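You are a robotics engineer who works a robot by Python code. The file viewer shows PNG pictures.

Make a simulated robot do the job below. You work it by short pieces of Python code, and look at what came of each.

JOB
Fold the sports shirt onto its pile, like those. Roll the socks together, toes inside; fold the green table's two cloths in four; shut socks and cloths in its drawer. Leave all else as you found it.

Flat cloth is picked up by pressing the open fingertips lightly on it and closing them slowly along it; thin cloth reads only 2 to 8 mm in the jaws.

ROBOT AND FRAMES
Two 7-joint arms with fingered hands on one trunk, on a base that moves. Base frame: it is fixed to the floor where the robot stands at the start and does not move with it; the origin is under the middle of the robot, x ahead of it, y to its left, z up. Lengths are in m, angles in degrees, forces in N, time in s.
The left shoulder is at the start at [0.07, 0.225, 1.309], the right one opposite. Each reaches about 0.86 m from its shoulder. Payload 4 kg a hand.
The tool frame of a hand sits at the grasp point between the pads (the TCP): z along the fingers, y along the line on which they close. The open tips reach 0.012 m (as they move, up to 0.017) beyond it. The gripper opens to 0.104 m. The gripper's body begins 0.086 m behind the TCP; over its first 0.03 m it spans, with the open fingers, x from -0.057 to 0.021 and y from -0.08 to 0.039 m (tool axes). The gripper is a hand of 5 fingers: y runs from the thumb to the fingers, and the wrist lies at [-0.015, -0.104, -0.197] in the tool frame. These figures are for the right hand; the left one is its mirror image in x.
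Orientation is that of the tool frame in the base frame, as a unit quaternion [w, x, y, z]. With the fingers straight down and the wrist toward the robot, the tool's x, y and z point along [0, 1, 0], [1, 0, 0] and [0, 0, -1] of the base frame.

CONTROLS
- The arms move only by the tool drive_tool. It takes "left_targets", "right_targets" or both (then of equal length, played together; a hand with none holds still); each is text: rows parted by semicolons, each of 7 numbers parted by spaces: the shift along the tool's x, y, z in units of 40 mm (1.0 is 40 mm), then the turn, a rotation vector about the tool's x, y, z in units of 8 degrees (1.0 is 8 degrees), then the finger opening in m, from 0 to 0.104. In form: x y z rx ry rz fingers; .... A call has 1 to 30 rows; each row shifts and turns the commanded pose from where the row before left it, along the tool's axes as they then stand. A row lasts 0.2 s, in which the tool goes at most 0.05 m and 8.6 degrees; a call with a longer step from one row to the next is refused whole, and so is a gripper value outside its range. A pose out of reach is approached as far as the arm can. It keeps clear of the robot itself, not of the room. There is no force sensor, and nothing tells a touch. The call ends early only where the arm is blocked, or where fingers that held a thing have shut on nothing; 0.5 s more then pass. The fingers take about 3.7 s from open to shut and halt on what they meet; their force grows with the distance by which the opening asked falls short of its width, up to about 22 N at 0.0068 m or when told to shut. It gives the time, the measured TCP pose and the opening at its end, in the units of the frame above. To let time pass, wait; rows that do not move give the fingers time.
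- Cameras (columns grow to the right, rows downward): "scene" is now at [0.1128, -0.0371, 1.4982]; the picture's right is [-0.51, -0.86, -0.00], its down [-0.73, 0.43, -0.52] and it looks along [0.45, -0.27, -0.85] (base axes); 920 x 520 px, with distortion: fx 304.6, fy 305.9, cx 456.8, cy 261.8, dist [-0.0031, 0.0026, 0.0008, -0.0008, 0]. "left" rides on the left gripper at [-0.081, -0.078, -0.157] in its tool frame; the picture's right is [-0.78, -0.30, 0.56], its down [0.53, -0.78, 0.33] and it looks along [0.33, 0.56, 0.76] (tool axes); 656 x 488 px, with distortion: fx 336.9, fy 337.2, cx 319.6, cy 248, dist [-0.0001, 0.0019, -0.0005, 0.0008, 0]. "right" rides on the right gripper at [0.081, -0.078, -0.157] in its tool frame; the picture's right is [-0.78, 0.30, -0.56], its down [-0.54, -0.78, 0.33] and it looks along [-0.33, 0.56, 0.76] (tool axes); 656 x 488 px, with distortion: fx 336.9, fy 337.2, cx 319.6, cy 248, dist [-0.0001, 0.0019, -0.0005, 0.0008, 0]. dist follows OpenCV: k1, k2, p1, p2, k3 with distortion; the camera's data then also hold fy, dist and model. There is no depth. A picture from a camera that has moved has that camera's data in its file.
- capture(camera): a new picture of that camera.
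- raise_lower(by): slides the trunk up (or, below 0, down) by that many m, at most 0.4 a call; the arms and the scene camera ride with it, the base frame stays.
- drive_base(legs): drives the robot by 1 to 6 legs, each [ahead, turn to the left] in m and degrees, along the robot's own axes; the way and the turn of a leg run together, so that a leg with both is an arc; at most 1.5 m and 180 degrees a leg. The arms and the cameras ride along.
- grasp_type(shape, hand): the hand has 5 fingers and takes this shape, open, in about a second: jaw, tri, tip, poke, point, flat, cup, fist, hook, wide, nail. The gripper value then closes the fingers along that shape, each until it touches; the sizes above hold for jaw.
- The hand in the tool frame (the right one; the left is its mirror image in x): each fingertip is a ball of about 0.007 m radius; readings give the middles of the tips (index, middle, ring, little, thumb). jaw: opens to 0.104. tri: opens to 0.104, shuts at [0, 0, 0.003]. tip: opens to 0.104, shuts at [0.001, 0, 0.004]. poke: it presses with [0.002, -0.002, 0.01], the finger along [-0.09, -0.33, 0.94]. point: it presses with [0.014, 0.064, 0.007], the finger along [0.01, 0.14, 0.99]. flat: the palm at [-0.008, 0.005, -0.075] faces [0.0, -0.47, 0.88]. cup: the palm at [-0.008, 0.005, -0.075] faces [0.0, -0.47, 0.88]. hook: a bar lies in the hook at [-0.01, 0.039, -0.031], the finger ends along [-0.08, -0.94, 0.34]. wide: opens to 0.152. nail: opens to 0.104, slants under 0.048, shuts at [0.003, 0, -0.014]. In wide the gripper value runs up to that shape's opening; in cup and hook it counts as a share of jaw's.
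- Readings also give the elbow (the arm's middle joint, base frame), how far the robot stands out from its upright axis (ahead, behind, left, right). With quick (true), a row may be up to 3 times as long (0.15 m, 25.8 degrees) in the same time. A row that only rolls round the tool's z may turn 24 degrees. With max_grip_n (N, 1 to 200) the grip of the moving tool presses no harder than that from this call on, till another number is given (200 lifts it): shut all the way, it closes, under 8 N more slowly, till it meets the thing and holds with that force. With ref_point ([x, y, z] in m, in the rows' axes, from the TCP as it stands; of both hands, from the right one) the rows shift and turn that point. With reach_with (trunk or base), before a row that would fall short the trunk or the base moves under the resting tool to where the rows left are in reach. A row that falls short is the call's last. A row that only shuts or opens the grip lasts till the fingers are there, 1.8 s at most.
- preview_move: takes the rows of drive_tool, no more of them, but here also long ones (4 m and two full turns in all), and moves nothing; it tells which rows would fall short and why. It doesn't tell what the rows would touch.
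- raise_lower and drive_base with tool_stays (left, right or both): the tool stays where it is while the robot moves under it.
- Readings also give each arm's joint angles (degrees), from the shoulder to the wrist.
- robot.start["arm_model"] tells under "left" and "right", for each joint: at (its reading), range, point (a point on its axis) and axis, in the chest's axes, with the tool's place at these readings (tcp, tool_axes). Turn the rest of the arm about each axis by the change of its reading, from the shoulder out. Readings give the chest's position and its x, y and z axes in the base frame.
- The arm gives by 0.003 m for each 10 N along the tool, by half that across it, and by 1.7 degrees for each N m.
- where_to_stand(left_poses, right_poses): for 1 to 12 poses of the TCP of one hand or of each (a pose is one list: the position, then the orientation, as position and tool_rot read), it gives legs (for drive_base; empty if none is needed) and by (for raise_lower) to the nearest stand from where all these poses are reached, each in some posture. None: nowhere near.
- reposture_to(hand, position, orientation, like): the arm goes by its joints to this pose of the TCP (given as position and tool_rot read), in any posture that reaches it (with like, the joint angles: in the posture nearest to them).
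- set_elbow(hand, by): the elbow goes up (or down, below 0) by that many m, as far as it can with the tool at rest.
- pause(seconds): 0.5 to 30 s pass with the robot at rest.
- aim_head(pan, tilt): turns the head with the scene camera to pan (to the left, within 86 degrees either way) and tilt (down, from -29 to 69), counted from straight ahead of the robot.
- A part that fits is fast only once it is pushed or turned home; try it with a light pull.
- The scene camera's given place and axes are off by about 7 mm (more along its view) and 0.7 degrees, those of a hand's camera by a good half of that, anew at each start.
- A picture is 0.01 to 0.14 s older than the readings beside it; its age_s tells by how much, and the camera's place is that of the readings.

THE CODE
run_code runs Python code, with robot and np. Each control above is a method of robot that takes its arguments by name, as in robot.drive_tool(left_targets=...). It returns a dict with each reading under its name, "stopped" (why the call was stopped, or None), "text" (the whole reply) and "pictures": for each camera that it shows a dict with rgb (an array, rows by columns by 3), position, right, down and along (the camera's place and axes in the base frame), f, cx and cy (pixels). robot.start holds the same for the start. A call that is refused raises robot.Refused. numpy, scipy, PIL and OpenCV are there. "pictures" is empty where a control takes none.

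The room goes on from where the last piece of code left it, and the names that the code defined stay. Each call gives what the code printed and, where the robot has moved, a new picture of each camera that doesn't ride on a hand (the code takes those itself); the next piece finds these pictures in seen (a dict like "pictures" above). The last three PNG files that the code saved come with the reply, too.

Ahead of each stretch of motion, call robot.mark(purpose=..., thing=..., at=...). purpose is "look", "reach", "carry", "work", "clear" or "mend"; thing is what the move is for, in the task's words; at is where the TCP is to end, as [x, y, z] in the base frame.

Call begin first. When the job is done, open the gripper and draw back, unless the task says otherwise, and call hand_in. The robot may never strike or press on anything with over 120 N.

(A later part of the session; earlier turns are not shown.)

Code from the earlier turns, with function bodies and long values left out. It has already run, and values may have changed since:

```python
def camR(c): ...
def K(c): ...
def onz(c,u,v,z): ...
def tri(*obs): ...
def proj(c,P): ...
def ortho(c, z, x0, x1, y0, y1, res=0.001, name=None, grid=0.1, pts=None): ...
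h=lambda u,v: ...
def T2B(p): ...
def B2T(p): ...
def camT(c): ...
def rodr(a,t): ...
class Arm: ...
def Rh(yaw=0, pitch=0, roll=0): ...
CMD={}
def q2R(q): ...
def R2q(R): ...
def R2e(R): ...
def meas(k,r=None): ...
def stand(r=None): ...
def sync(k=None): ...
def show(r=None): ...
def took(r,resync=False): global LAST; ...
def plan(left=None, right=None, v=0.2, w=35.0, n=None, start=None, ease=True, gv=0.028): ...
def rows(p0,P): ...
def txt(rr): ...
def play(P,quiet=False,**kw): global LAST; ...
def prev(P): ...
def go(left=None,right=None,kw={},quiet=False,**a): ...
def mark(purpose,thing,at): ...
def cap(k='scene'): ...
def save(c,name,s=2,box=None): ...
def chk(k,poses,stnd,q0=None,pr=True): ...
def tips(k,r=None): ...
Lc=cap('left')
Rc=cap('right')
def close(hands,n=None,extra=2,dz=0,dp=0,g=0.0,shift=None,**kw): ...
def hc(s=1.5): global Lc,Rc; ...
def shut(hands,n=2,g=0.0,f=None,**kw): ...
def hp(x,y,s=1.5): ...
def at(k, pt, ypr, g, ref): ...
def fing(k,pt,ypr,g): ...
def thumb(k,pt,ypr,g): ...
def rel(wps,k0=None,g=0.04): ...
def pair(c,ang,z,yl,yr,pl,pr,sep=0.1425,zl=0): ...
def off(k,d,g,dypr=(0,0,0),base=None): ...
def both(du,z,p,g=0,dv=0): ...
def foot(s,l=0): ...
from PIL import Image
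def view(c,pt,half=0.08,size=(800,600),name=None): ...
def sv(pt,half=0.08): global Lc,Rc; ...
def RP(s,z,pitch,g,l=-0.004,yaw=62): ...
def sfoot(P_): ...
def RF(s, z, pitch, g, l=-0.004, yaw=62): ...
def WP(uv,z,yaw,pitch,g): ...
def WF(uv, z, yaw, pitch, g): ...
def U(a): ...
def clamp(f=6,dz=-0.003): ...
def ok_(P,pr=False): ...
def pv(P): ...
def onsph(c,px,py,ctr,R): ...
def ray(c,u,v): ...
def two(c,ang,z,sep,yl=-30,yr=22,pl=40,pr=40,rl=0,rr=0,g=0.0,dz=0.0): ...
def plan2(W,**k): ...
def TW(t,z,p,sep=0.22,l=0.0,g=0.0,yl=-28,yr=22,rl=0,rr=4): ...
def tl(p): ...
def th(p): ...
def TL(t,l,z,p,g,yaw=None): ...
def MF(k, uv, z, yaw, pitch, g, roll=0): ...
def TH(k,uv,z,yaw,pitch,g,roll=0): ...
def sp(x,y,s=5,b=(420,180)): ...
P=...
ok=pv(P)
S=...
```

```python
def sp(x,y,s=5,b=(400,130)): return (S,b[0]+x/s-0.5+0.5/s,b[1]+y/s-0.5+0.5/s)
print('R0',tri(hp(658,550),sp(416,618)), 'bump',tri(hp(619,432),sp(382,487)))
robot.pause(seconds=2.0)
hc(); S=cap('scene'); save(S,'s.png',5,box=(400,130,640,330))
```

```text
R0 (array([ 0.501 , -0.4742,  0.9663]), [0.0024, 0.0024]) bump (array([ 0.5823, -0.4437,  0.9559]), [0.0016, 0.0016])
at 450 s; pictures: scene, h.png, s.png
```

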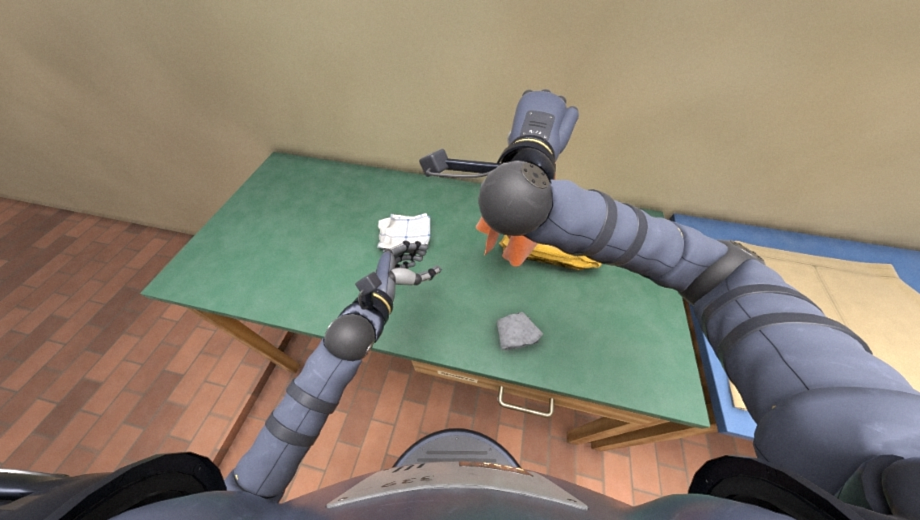

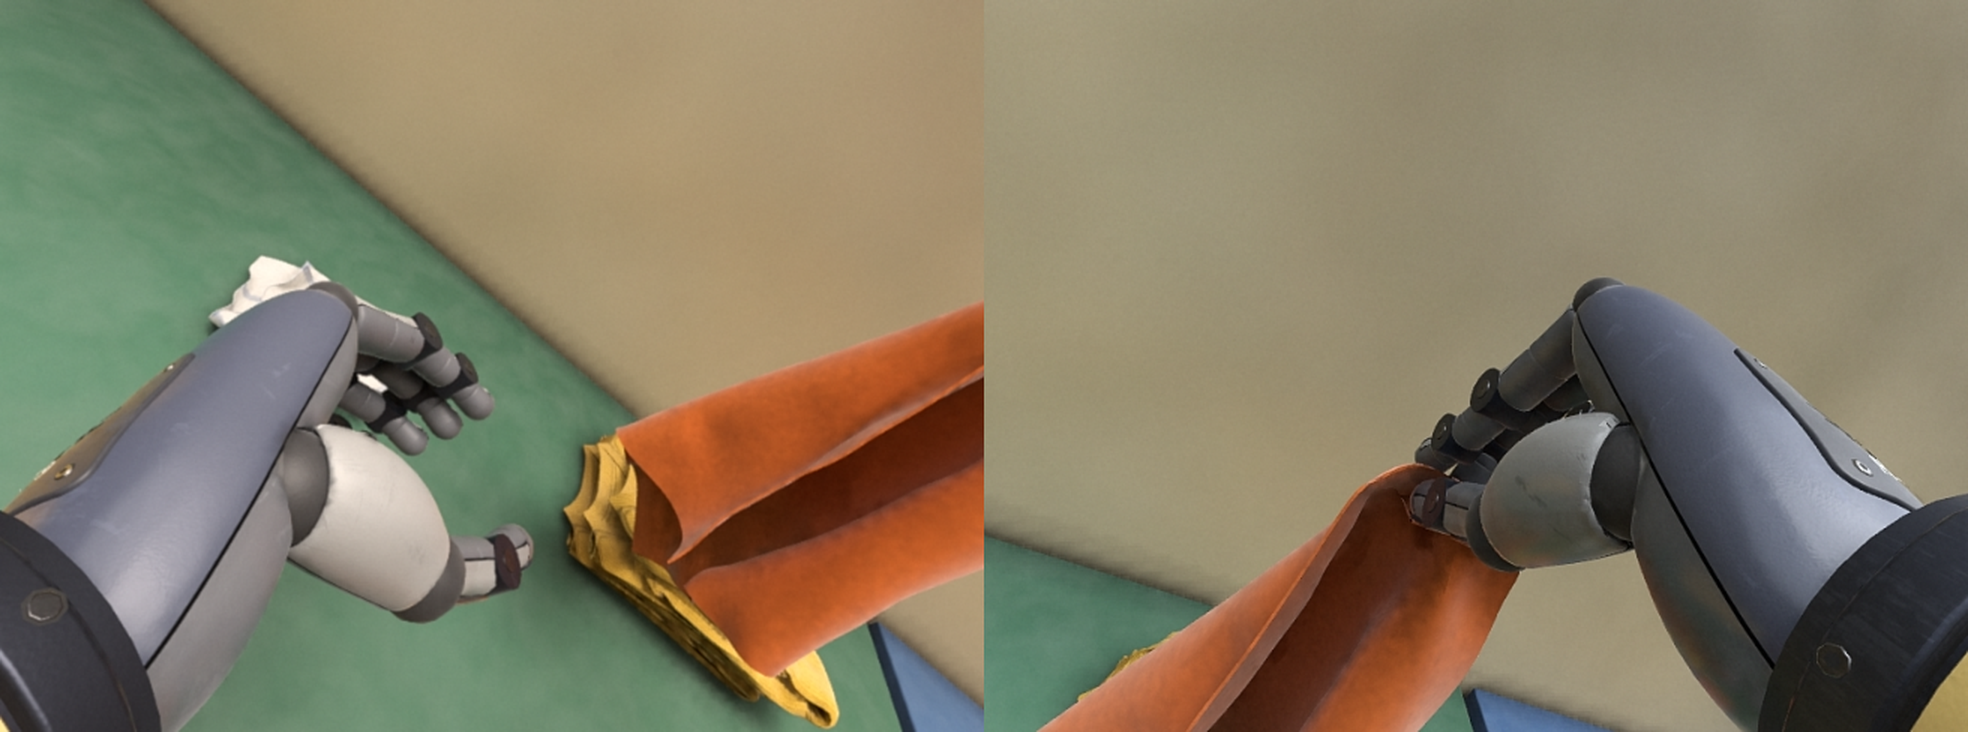

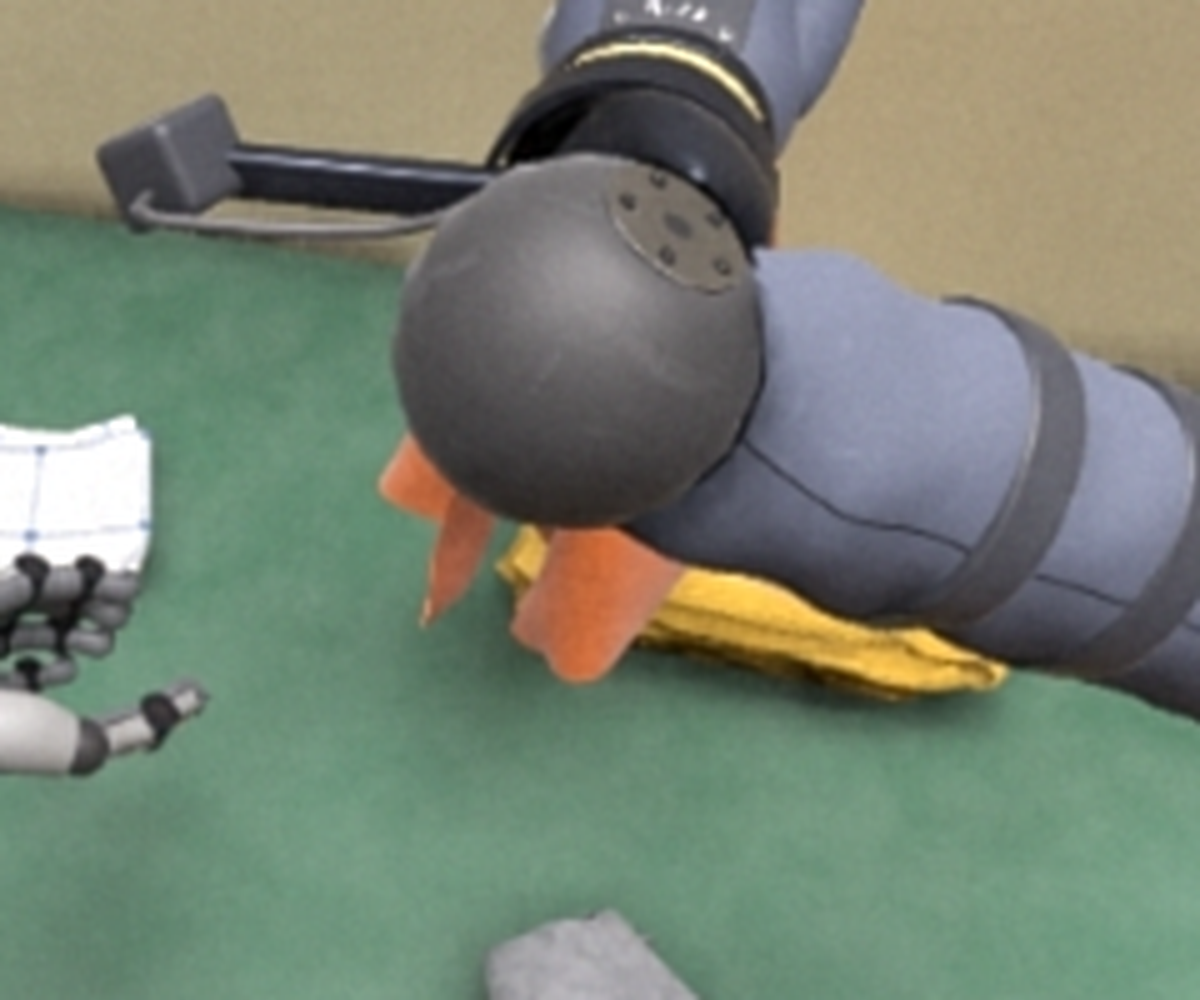

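```python
import inspect
print(CMD); print(meas('left'),meas('right'),stand())
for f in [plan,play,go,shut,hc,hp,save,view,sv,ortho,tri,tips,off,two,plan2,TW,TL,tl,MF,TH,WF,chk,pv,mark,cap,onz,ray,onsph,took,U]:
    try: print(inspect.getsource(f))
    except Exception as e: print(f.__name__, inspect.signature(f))
hc()
S=cap('scene'); save(S,'s.png',2)
```

```text
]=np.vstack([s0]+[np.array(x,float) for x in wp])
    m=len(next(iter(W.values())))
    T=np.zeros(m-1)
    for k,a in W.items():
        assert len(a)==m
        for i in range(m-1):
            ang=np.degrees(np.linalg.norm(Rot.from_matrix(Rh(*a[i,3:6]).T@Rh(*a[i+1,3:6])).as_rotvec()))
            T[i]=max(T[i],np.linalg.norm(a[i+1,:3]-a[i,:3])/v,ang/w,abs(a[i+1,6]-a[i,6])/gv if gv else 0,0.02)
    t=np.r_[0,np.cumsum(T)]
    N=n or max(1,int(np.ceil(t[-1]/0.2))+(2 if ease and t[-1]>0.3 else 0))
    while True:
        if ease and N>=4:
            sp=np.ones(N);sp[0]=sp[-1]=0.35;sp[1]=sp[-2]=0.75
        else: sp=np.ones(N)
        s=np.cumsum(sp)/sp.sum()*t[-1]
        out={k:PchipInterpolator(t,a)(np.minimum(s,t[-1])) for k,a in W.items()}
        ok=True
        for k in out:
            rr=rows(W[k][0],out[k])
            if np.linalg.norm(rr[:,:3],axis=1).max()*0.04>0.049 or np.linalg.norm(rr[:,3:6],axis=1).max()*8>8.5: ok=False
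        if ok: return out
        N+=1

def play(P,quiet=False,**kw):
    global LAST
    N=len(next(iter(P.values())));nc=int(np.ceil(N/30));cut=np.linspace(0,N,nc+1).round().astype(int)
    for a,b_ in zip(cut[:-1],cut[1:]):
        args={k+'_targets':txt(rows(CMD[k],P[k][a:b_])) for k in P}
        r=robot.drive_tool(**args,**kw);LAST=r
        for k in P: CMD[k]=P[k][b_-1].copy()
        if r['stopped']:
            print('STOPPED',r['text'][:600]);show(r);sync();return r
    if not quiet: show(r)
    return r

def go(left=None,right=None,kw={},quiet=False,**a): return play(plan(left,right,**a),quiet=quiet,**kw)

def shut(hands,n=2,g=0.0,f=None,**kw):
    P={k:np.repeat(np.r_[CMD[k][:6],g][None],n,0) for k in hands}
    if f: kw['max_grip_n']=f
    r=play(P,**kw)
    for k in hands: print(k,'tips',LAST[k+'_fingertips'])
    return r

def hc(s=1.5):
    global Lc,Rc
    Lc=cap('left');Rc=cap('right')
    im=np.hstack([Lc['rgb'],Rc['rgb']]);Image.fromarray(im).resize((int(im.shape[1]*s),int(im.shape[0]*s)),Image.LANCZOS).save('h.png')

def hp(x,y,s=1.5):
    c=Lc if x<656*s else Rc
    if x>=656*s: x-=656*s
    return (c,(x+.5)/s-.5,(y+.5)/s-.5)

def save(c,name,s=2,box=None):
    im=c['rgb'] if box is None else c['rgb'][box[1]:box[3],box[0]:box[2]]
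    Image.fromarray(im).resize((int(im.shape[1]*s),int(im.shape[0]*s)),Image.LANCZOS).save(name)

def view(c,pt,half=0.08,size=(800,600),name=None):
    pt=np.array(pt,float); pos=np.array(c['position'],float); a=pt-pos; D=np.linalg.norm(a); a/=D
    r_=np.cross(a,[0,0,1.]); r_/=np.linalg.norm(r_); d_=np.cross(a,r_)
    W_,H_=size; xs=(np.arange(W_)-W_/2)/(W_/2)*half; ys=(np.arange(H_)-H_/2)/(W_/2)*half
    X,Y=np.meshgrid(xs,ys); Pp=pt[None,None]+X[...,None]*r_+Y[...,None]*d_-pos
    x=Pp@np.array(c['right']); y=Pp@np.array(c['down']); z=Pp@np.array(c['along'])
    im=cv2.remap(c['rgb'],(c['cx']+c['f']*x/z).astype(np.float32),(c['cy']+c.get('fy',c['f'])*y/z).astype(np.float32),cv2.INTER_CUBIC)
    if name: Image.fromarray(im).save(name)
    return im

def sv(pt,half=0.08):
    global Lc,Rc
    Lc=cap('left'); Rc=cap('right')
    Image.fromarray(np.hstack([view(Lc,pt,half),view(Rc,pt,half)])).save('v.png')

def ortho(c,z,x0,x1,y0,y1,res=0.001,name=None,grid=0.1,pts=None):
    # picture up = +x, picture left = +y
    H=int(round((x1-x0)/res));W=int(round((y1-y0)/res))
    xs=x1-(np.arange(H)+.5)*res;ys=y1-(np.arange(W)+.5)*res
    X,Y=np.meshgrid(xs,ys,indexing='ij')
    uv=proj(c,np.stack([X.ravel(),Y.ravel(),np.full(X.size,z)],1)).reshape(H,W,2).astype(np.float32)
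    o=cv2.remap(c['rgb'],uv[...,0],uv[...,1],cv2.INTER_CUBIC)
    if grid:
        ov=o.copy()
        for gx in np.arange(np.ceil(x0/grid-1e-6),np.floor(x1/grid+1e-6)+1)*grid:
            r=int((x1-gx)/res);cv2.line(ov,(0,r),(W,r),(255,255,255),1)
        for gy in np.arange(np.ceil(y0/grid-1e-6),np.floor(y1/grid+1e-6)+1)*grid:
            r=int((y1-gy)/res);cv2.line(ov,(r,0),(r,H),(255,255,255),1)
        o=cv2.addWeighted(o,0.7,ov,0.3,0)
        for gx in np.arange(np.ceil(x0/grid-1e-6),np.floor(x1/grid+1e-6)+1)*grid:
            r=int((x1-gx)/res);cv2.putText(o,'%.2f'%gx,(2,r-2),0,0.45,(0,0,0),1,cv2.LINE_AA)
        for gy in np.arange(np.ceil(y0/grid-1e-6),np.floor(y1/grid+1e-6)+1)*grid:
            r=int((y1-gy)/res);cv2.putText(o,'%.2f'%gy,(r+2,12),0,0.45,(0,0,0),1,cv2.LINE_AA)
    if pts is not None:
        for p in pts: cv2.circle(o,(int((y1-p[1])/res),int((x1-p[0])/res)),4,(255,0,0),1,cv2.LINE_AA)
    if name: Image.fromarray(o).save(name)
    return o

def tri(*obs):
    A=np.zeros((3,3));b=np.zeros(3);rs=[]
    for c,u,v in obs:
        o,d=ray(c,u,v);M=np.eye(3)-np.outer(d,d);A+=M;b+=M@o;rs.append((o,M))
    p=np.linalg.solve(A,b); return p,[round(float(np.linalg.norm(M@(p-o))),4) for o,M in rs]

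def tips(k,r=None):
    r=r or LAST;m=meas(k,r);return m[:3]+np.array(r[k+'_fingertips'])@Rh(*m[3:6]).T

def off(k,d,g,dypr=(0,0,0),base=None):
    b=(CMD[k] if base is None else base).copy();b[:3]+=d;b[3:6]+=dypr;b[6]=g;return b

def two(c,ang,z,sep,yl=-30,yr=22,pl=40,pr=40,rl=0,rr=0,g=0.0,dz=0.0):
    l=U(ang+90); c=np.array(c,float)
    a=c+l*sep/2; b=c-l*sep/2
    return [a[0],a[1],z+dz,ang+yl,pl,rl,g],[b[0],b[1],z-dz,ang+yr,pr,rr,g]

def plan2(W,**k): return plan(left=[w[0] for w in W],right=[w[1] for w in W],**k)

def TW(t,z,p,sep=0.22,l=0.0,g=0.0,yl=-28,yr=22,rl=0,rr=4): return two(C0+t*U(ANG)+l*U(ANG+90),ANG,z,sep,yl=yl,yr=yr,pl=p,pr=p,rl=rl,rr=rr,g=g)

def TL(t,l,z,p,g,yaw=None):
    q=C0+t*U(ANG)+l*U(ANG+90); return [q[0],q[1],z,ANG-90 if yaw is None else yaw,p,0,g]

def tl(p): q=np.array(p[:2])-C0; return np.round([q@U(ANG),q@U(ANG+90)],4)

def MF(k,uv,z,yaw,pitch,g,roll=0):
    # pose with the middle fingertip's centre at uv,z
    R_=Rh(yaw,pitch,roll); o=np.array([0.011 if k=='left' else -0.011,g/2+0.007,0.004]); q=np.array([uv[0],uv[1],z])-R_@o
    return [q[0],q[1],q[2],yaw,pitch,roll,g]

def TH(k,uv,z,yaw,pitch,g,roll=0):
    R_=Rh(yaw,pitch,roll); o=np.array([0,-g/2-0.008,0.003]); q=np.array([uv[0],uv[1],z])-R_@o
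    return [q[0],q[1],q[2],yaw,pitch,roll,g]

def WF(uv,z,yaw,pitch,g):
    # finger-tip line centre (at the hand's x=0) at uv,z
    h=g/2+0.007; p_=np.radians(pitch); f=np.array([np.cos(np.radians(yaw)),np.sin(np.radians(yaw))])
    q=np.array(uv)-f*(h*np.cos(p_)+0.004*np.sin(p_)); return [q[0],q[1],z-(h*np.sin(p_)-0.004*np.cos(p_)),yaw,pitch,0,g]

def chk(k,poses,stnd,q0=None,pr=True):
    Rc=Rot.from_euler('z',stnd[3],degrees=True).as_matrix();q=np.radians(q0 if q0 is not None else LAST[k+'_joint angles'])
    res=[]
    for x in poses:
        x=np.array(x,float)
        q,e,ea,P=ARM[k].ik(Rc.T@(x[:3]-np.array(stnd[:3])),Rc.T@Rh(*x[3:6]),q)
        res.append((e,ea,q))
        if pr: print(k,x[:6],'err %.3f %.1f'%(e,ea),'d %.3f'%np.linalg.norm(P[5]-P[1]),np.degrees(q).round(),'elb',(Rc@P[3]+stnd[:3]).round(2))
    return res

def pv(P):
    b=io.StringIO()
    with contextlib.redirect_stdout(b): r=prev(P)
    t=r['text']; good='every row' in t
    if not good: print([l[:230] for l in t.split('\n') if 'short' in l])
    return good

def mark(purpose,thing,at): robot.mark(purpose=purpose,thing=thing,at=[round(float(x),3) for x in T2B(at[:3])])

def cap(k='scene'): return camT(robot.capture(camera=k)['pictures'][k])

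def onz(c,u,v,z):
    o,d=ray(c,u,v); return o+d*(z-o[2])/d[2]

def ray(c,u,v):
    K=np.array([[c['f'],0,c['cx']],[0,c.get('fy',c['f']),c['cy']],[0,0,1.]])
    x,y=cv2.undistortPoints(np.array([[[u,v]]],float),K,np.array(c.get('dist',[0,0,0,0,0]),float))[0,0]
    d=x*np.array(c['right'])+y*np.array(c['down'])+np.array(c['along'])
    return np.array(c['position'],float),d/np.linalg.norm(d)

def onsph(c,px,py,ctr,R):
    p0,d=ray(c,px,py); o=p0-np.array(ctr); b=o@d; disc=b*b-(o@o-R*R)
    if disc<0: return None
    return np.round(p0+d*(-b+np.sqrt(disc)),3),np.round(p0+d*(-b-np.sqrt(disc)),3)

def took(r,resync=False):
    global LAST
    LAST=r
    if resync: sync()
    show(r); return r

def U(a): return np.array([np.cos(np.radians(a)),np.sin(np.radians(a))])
at 450 s; pictures: h.png, s.png
```

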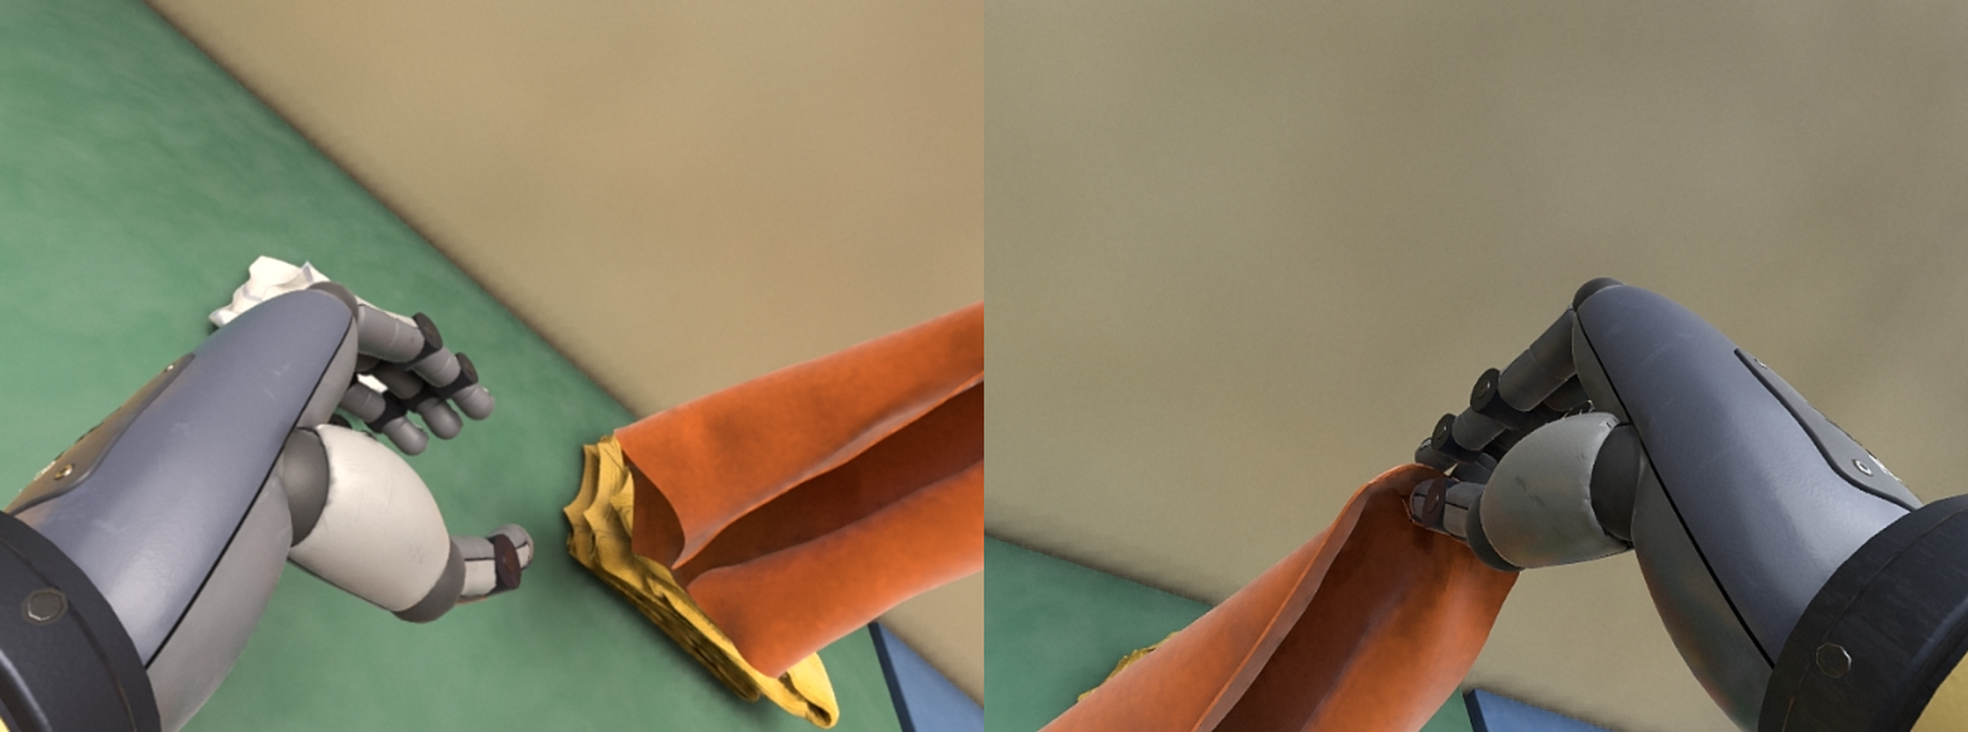

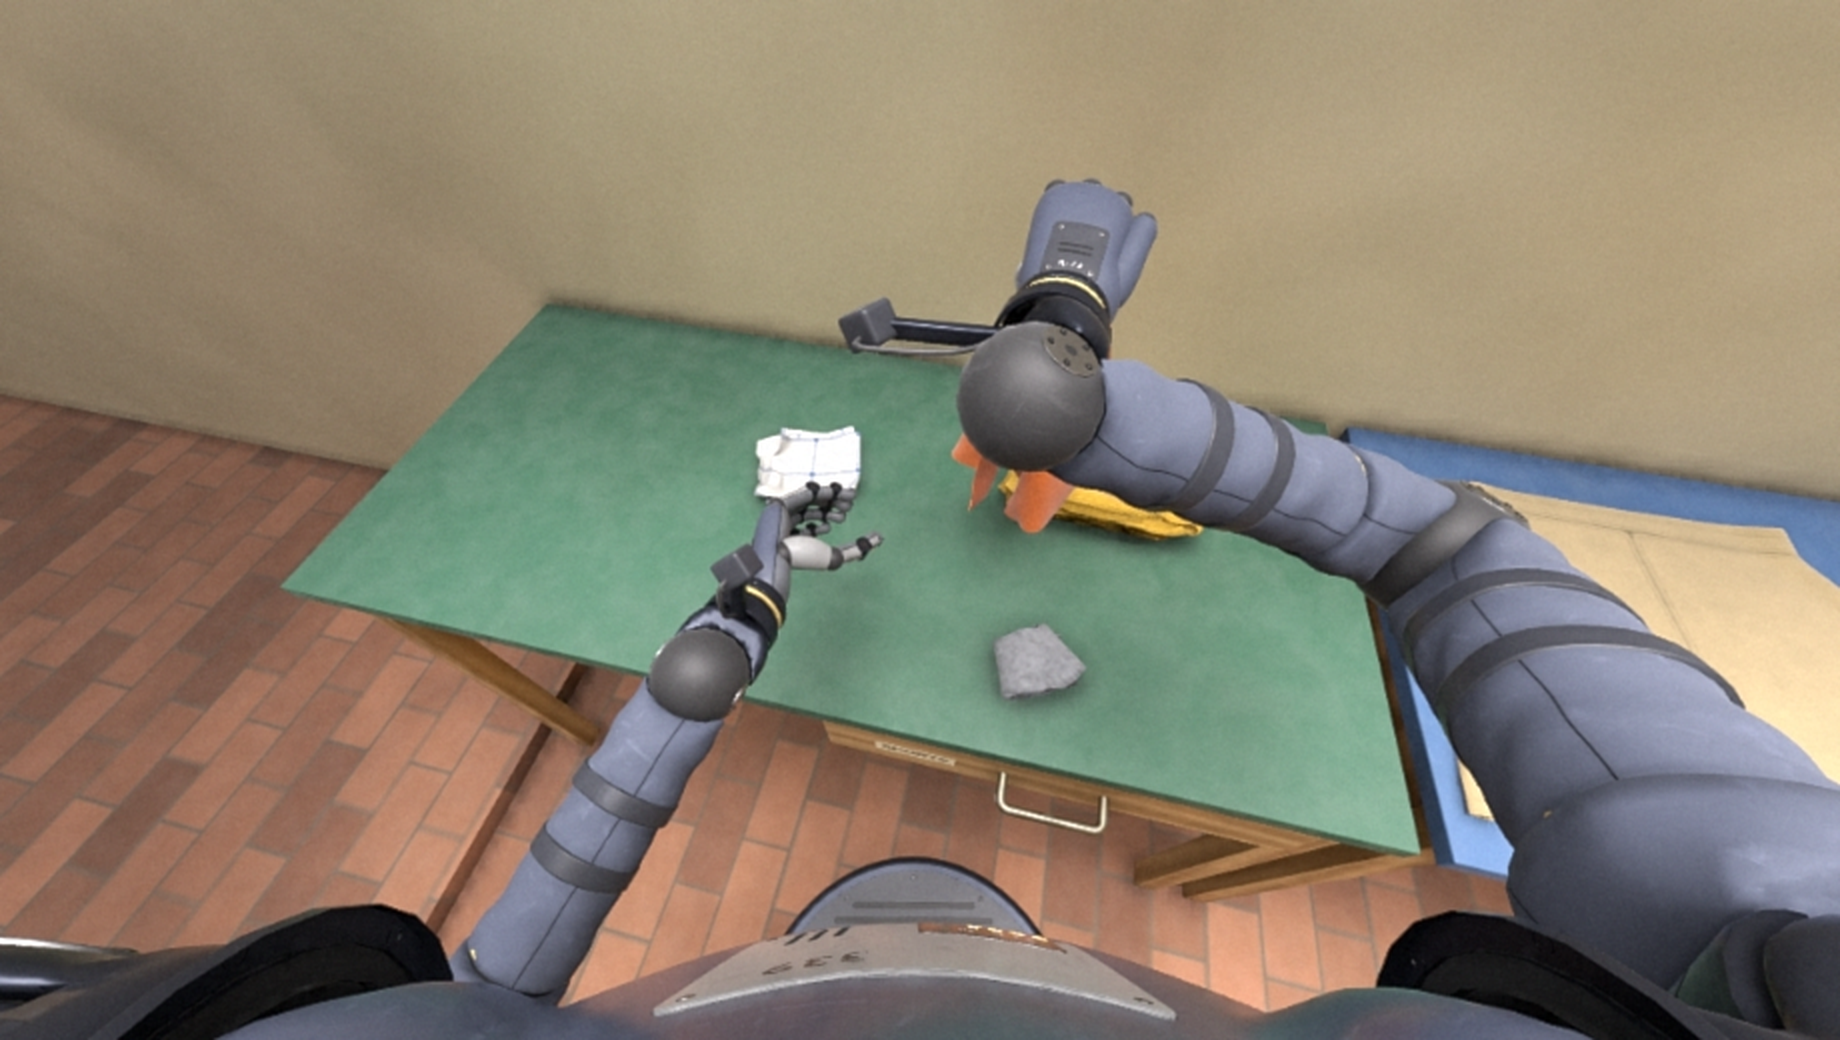

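```python
print(CMD); print(meas('left'),meas('right'),stand())
R=np.array([0.50,-0.476,0.966])
Image.fromarray(np.hstack([view(Lc,R+[0,0,0.03],0.10,(900,900)),view(S,R+[0,0,0.03],0.10,(900,900))])).save('v.png')
print(tips('left'))
print(Lc['position'],S['position'],Rc['position'])
save(S,'s.png',8,box=(440,190,580,290))
```

```text
{'left': array([  0.44 ,  -0.37 ,   0.99 ,  45.   ,   0.   , -70.   ,   0.044]), 'right': array([ 0.55, -0.52,  1.22, -6.  , 46.  ,  0.  ,  0.  ])}
[  0.4391  -0.3695   0.9898  44.945   -0.0865 -69.8029   0.0433] [ 0.5491 -0.5201  1.221  -6.2374 45.8729  0.3546  0.    ] [-0.0207 -0.5381  1.309  13.1641]
(left=None, right=None, v=0.2, w=35.0, n=None, start=None, ease=True, gv=0.028)
[[ 0.4636 -0.3528  0.9937]
 [ 0.4602 -0.3492  0.9785]
 [ 0.4528 -0.3421  0.9649]
 [ 0.4423 -0.3288  0.9532]
 [ 0.4211 -0.3925  0.9884]]
[ 0.3004 -0.34    1.1197] [ 0.1028 -0.5091  1.5029] [ 0.3916 -0.4227  1.2742]
at 450 s; pictures: v.png, s.png
```

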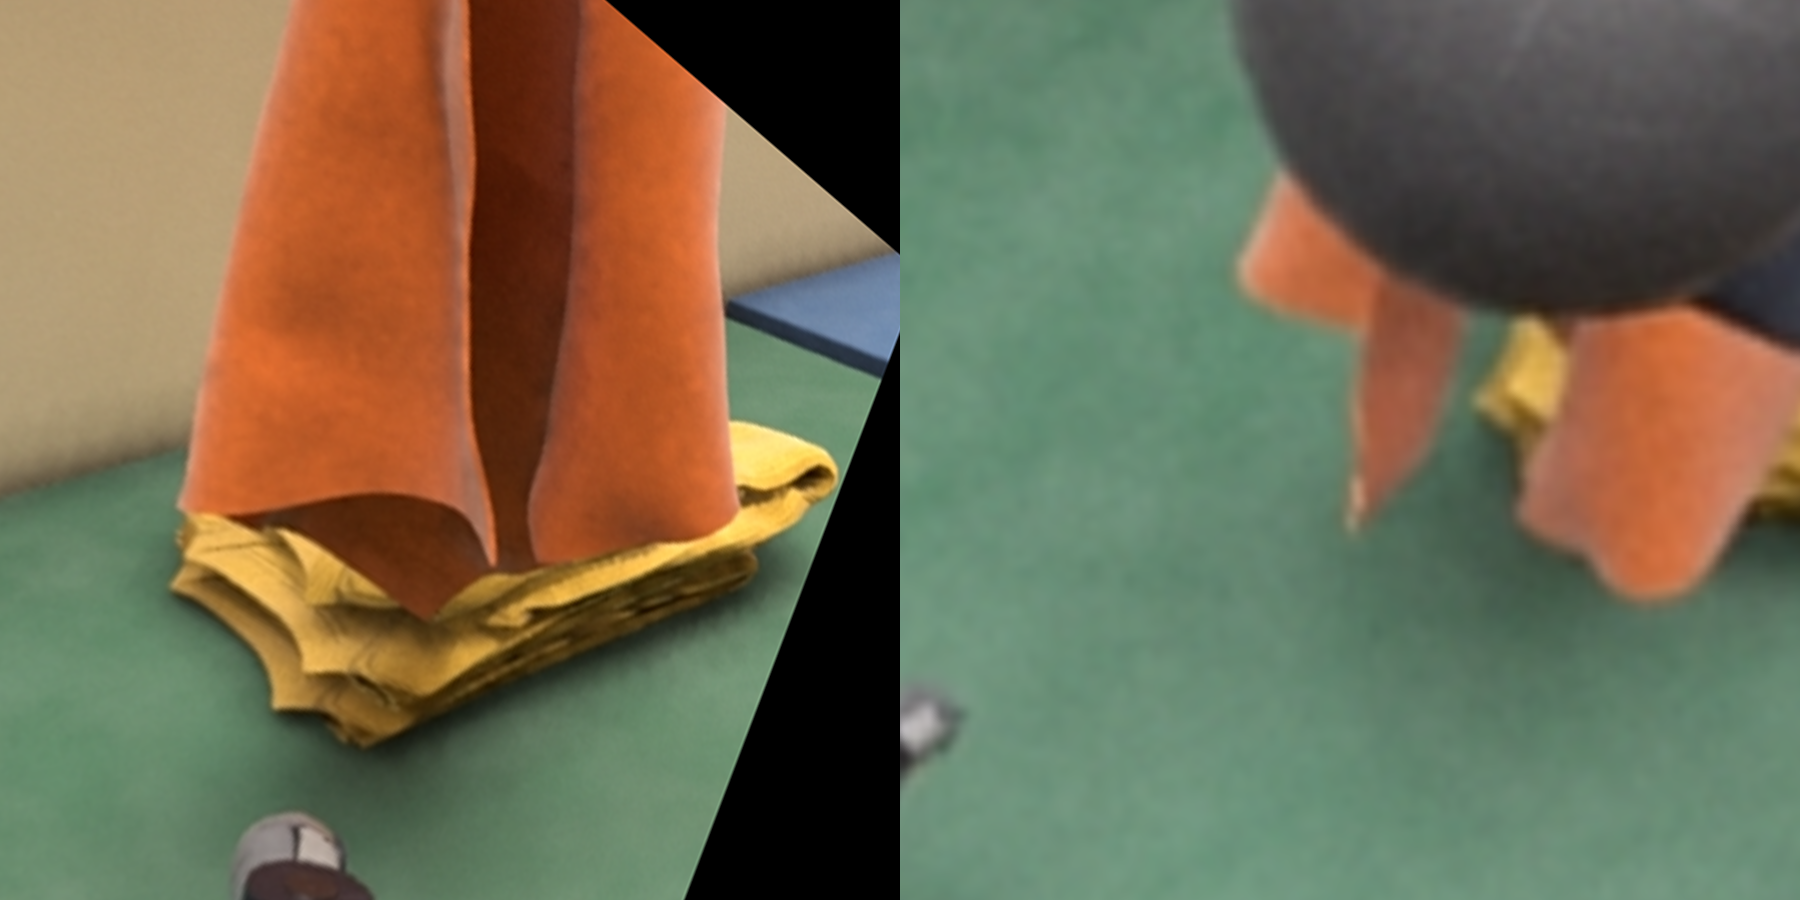

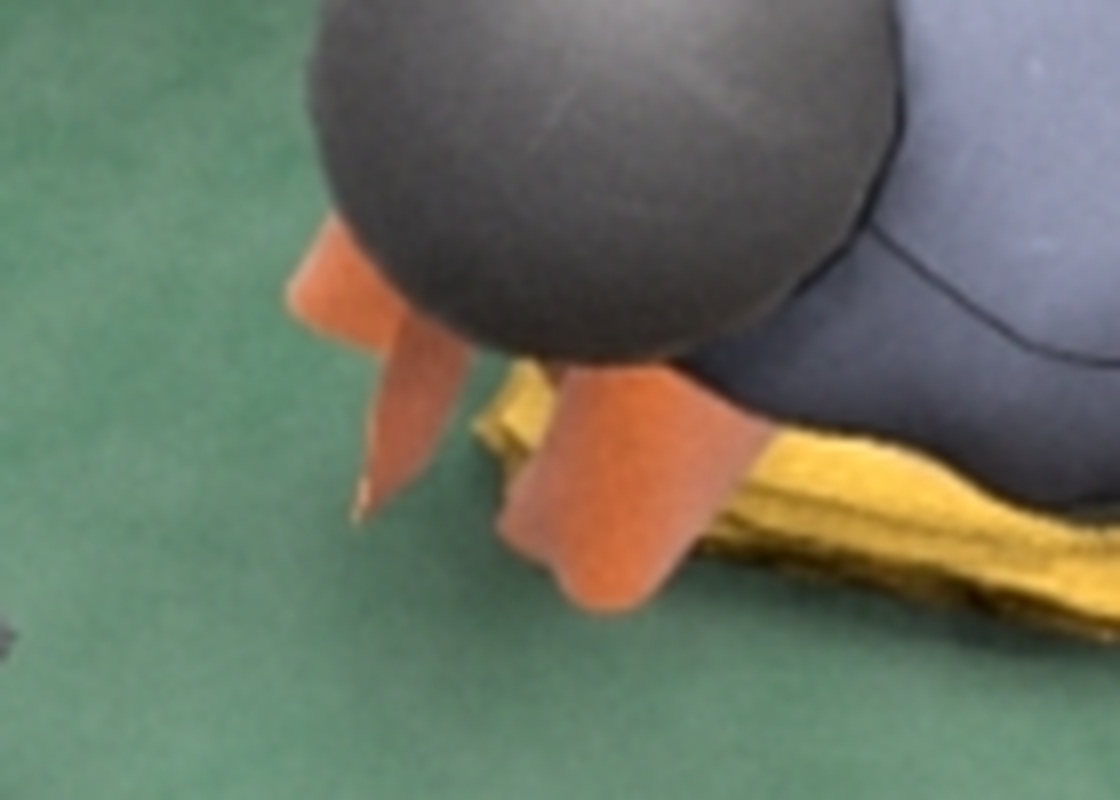

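```python
R=np.array([0.499,-0.476,0.966]); az=-24
G=np.r_[R[:2]+0.017*U(az),0.985]
pre=[*(G[:2]-0.045*U(az)),0.990,az+90,0,-68,0.036]
fin=[*G,az+90,0,-68,0.036]
mid=[0.447,-0.43,0.99,57,0,-69,0.04]
P=plan(left=[mid,pre,fin],v=0.15,w=30); print(pv(P))
chk('left',[mid,pre,fin],stand())
P=plan(left=[mid,pre],v=0.15,w=30)
if pv(P):
    mark('reach','orange cloth',fin); play(P)
    hc(); S=cap('scene')
    Image.fromarray(np.hstack([view(Lc,R+[0,0,0.02],0.09,(900,900)),view(S,R+[0,0,0.02],0.09,(900,900))])).save('v.png')
```

```text
True
left [  0.447  -0.43    0.99   57.      0.    -69.   ] err 0.000 0.0 d 0.370 [-13.   0. -32. 117. -43. -39. 113.] elb [-0.06 -0.32  0.98]
left [  0.4734  -0.4646   0.99    66.       0.     -68.    ] err 0.000 0.0 d 0.411 [ -4.  -3. -44. 108. -59. -55. 130.] elb [-0.01 -0.34  0.98]
left [  0.5145  -0.4829   0.985   66.       0.     -68.    ] err 0.000 0.0 d 0.449 [  4.  -5. -46.  98. -58. -57. 134.] elb [ 0.04 -0.34  0.98]
t 452.8 stopped None stand [-0.0207 -0.5379  1.3092 13.1641] out [0.58, 0.27, 0.31, 0.41]
  left [  0.4732  -0.4652   0.9909  66.1936   0.152  -68.1659   0.0363] err [-0.0002 -0.0006  0.0009] q [2.5, 2.9, -51.0, 107.5, -56.3, -63.3, 136.8] elb [ 0.022 -0.296  0.98 ]
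  right [ 0.5492 -0.5198  1.2209 -6.073  45.9703  0.1902  0.    ] err [-0.0008  0.0002  0.0009] q [59.6, 23.8, -65.0, 125.5, -19.5, -111.9, 66.6] elb [ 0.389 -0.793  1.16 ]
at 453 s; pictures: scene, h.png, v.png
```

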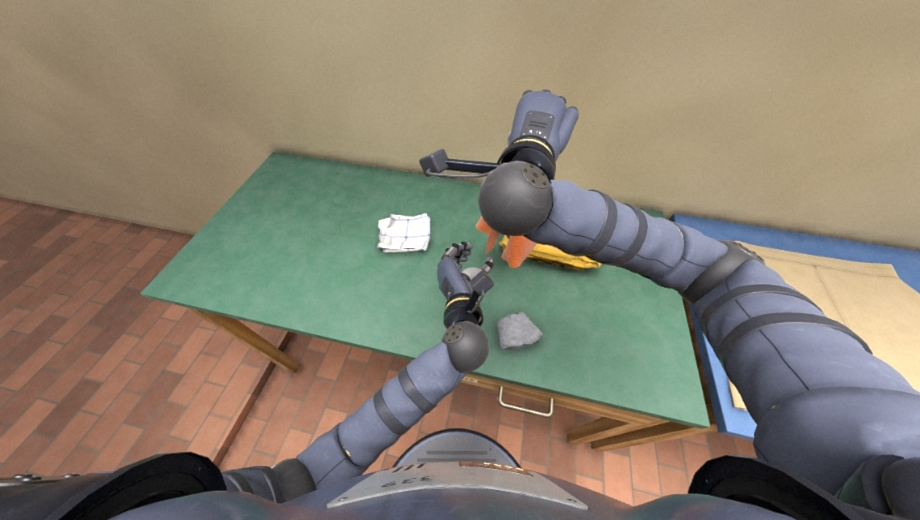

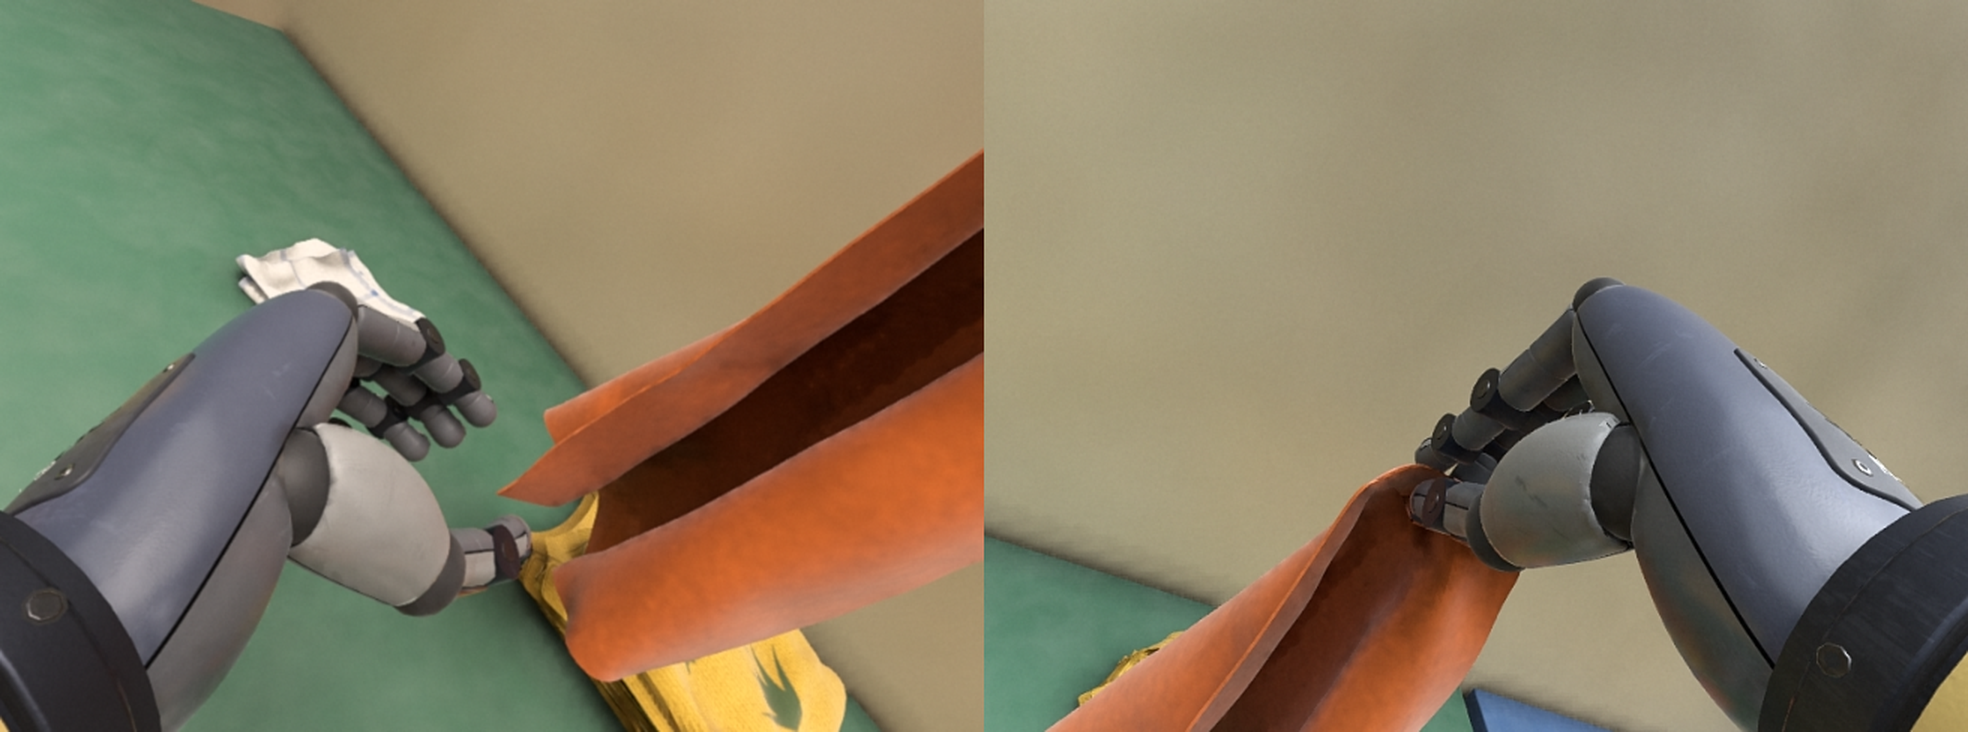

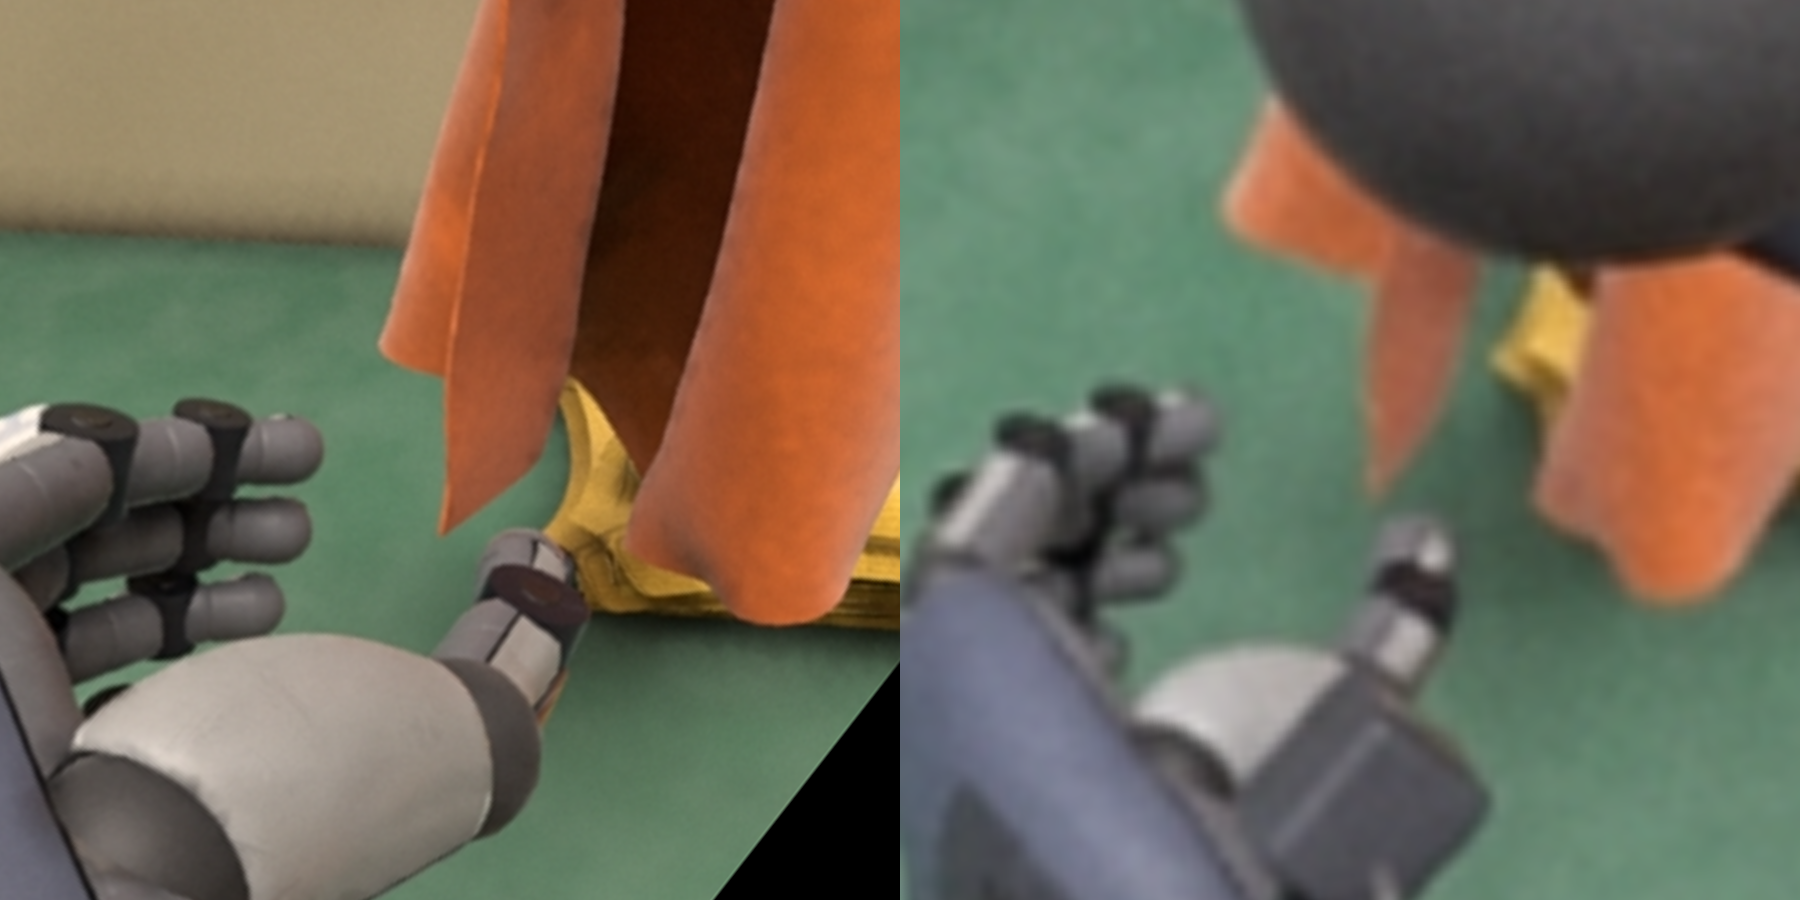

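```python
def vray(pos,pt,half,size,x,y):
    pt=np.array(pt,float);pos=np.array(pos,float);a=pt-pos;a/=np.linalg.norm(a)
    r_=np.cross(a,[0,0,1.]);r_/=np.linalg.norm(r_);d_=np.cross(a,r_)
    q=pt+(x-size[0]/2)/(size[0]/2)*half*r_+(y-size[1]/2)/(size[0]/2)*half*d_
    d=q-pos;return pos,d/np.linalg.norm(d)
def tri2(*rs):
    A=np.zeros((3,3));b=np.zeros(3);Ms=[]
    for o,d in rs:
        M=np.eye(3)-np.outer(d,d);A+=M;b+=M@o;Ms.append((o,M))
    p=np.linalg.solve(A,b);return p.round(4),[round(float(np.linalg.norm(M@(p-o))),4) for o,M in Ms]
r1=vray([0.3004,-0.34,1.1197],[0.50,-0.476,0.996],0.10,(900,900),493,567)
r2=vray(Lc['position'],R+[0,0,0.02],0.09,(900,900),442,536)
r3=vray(S['position'],R+[0,0,0.02],0.09,(900,900),1378-900,500)
print(tri2(r1,r2),tri2(r1,r2,r3))
# bend of the flap
print(tri2(vray([0.3004,-0.34,1.1197],[0.50,-0.476,0.996],0.10,(900,900),460,510),vray(Lc['position'],R+[0,0,0.02],0.09,(900,900),538,465)))
print(tips('left'))
```

```text
(array([ 0.4841, -0.4759,  0.9749]), [0.0012, 0.0012]) (array([ 0.4922, -0.4793,  0.9709]), [0.0035, 0.0045, 0.0056])
(array([ 0.5218, -0.4941,  0.9641]), [0.0003, 0.0003])
[[ 0.4893 -0.4453  0.9947]
 [ 0.4826 -0.4423  0.9789]
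 [ 0.4754 -0.4383  0.9656]
 [ 0.4603 -0.429   0.9562]
 [ 0.4658 -0.4897  0.9895]]
at 453 s; pictures: none, as the robot has not moved
```

```python
fin=[0.504,-0.4835,0.989,66,0,-68,0.030]
mark('reach','orange cloth',fin)
go(left=[fin],v=0.08,quiet=True)
Lc=cap('left'); a=view(Lc,[0.5,-0.48,0.99],0.07,(800,800))
shut(['left'],n=2,f=7.5)
hc(); b=view(Lc,[0.5,-0.48,0.99],0.07,(800,800)); Image.fromarray(np.hstack([a,b])).save('v.png')
```

```text
t 456.6 stopped None stand [-0.0206 -0.5382  1.3092 13.1641] out [0.58, 0.27, 0.31, 0.41]
  left [  0.5038  -0.4836   0.9899  66.0349   0.1213 -68.1679   0.    ] err [-0.0002 -0.0001  0.0009] q [6.3, -1.7, -50.3, 100.7, -56.2, -62.2, 137.1] elb [ 0.05  -0.316  0.983]
  right [ 0.5493 -0.5202  1.2208 -6.073  45.9703  0.1902  0.    ] err [-0.0007 -0.0002  0.0008] q [59.6, 23.8, -65.0, 125.5, -19.5, -111.9, 66.6] elb [ 0.389 -0.793  1.16 ]
left tips [[-0.0073, 0.005, 0.0052], [0.0105, 0.0025, 0.0049], [0.0268, -0.0002, 0.0012], [0.0425, 0.0021, -0.0119], [0.0, -0.0077, 0.0047]]
at 457 s; pictures: scene, h.png, v.png
```

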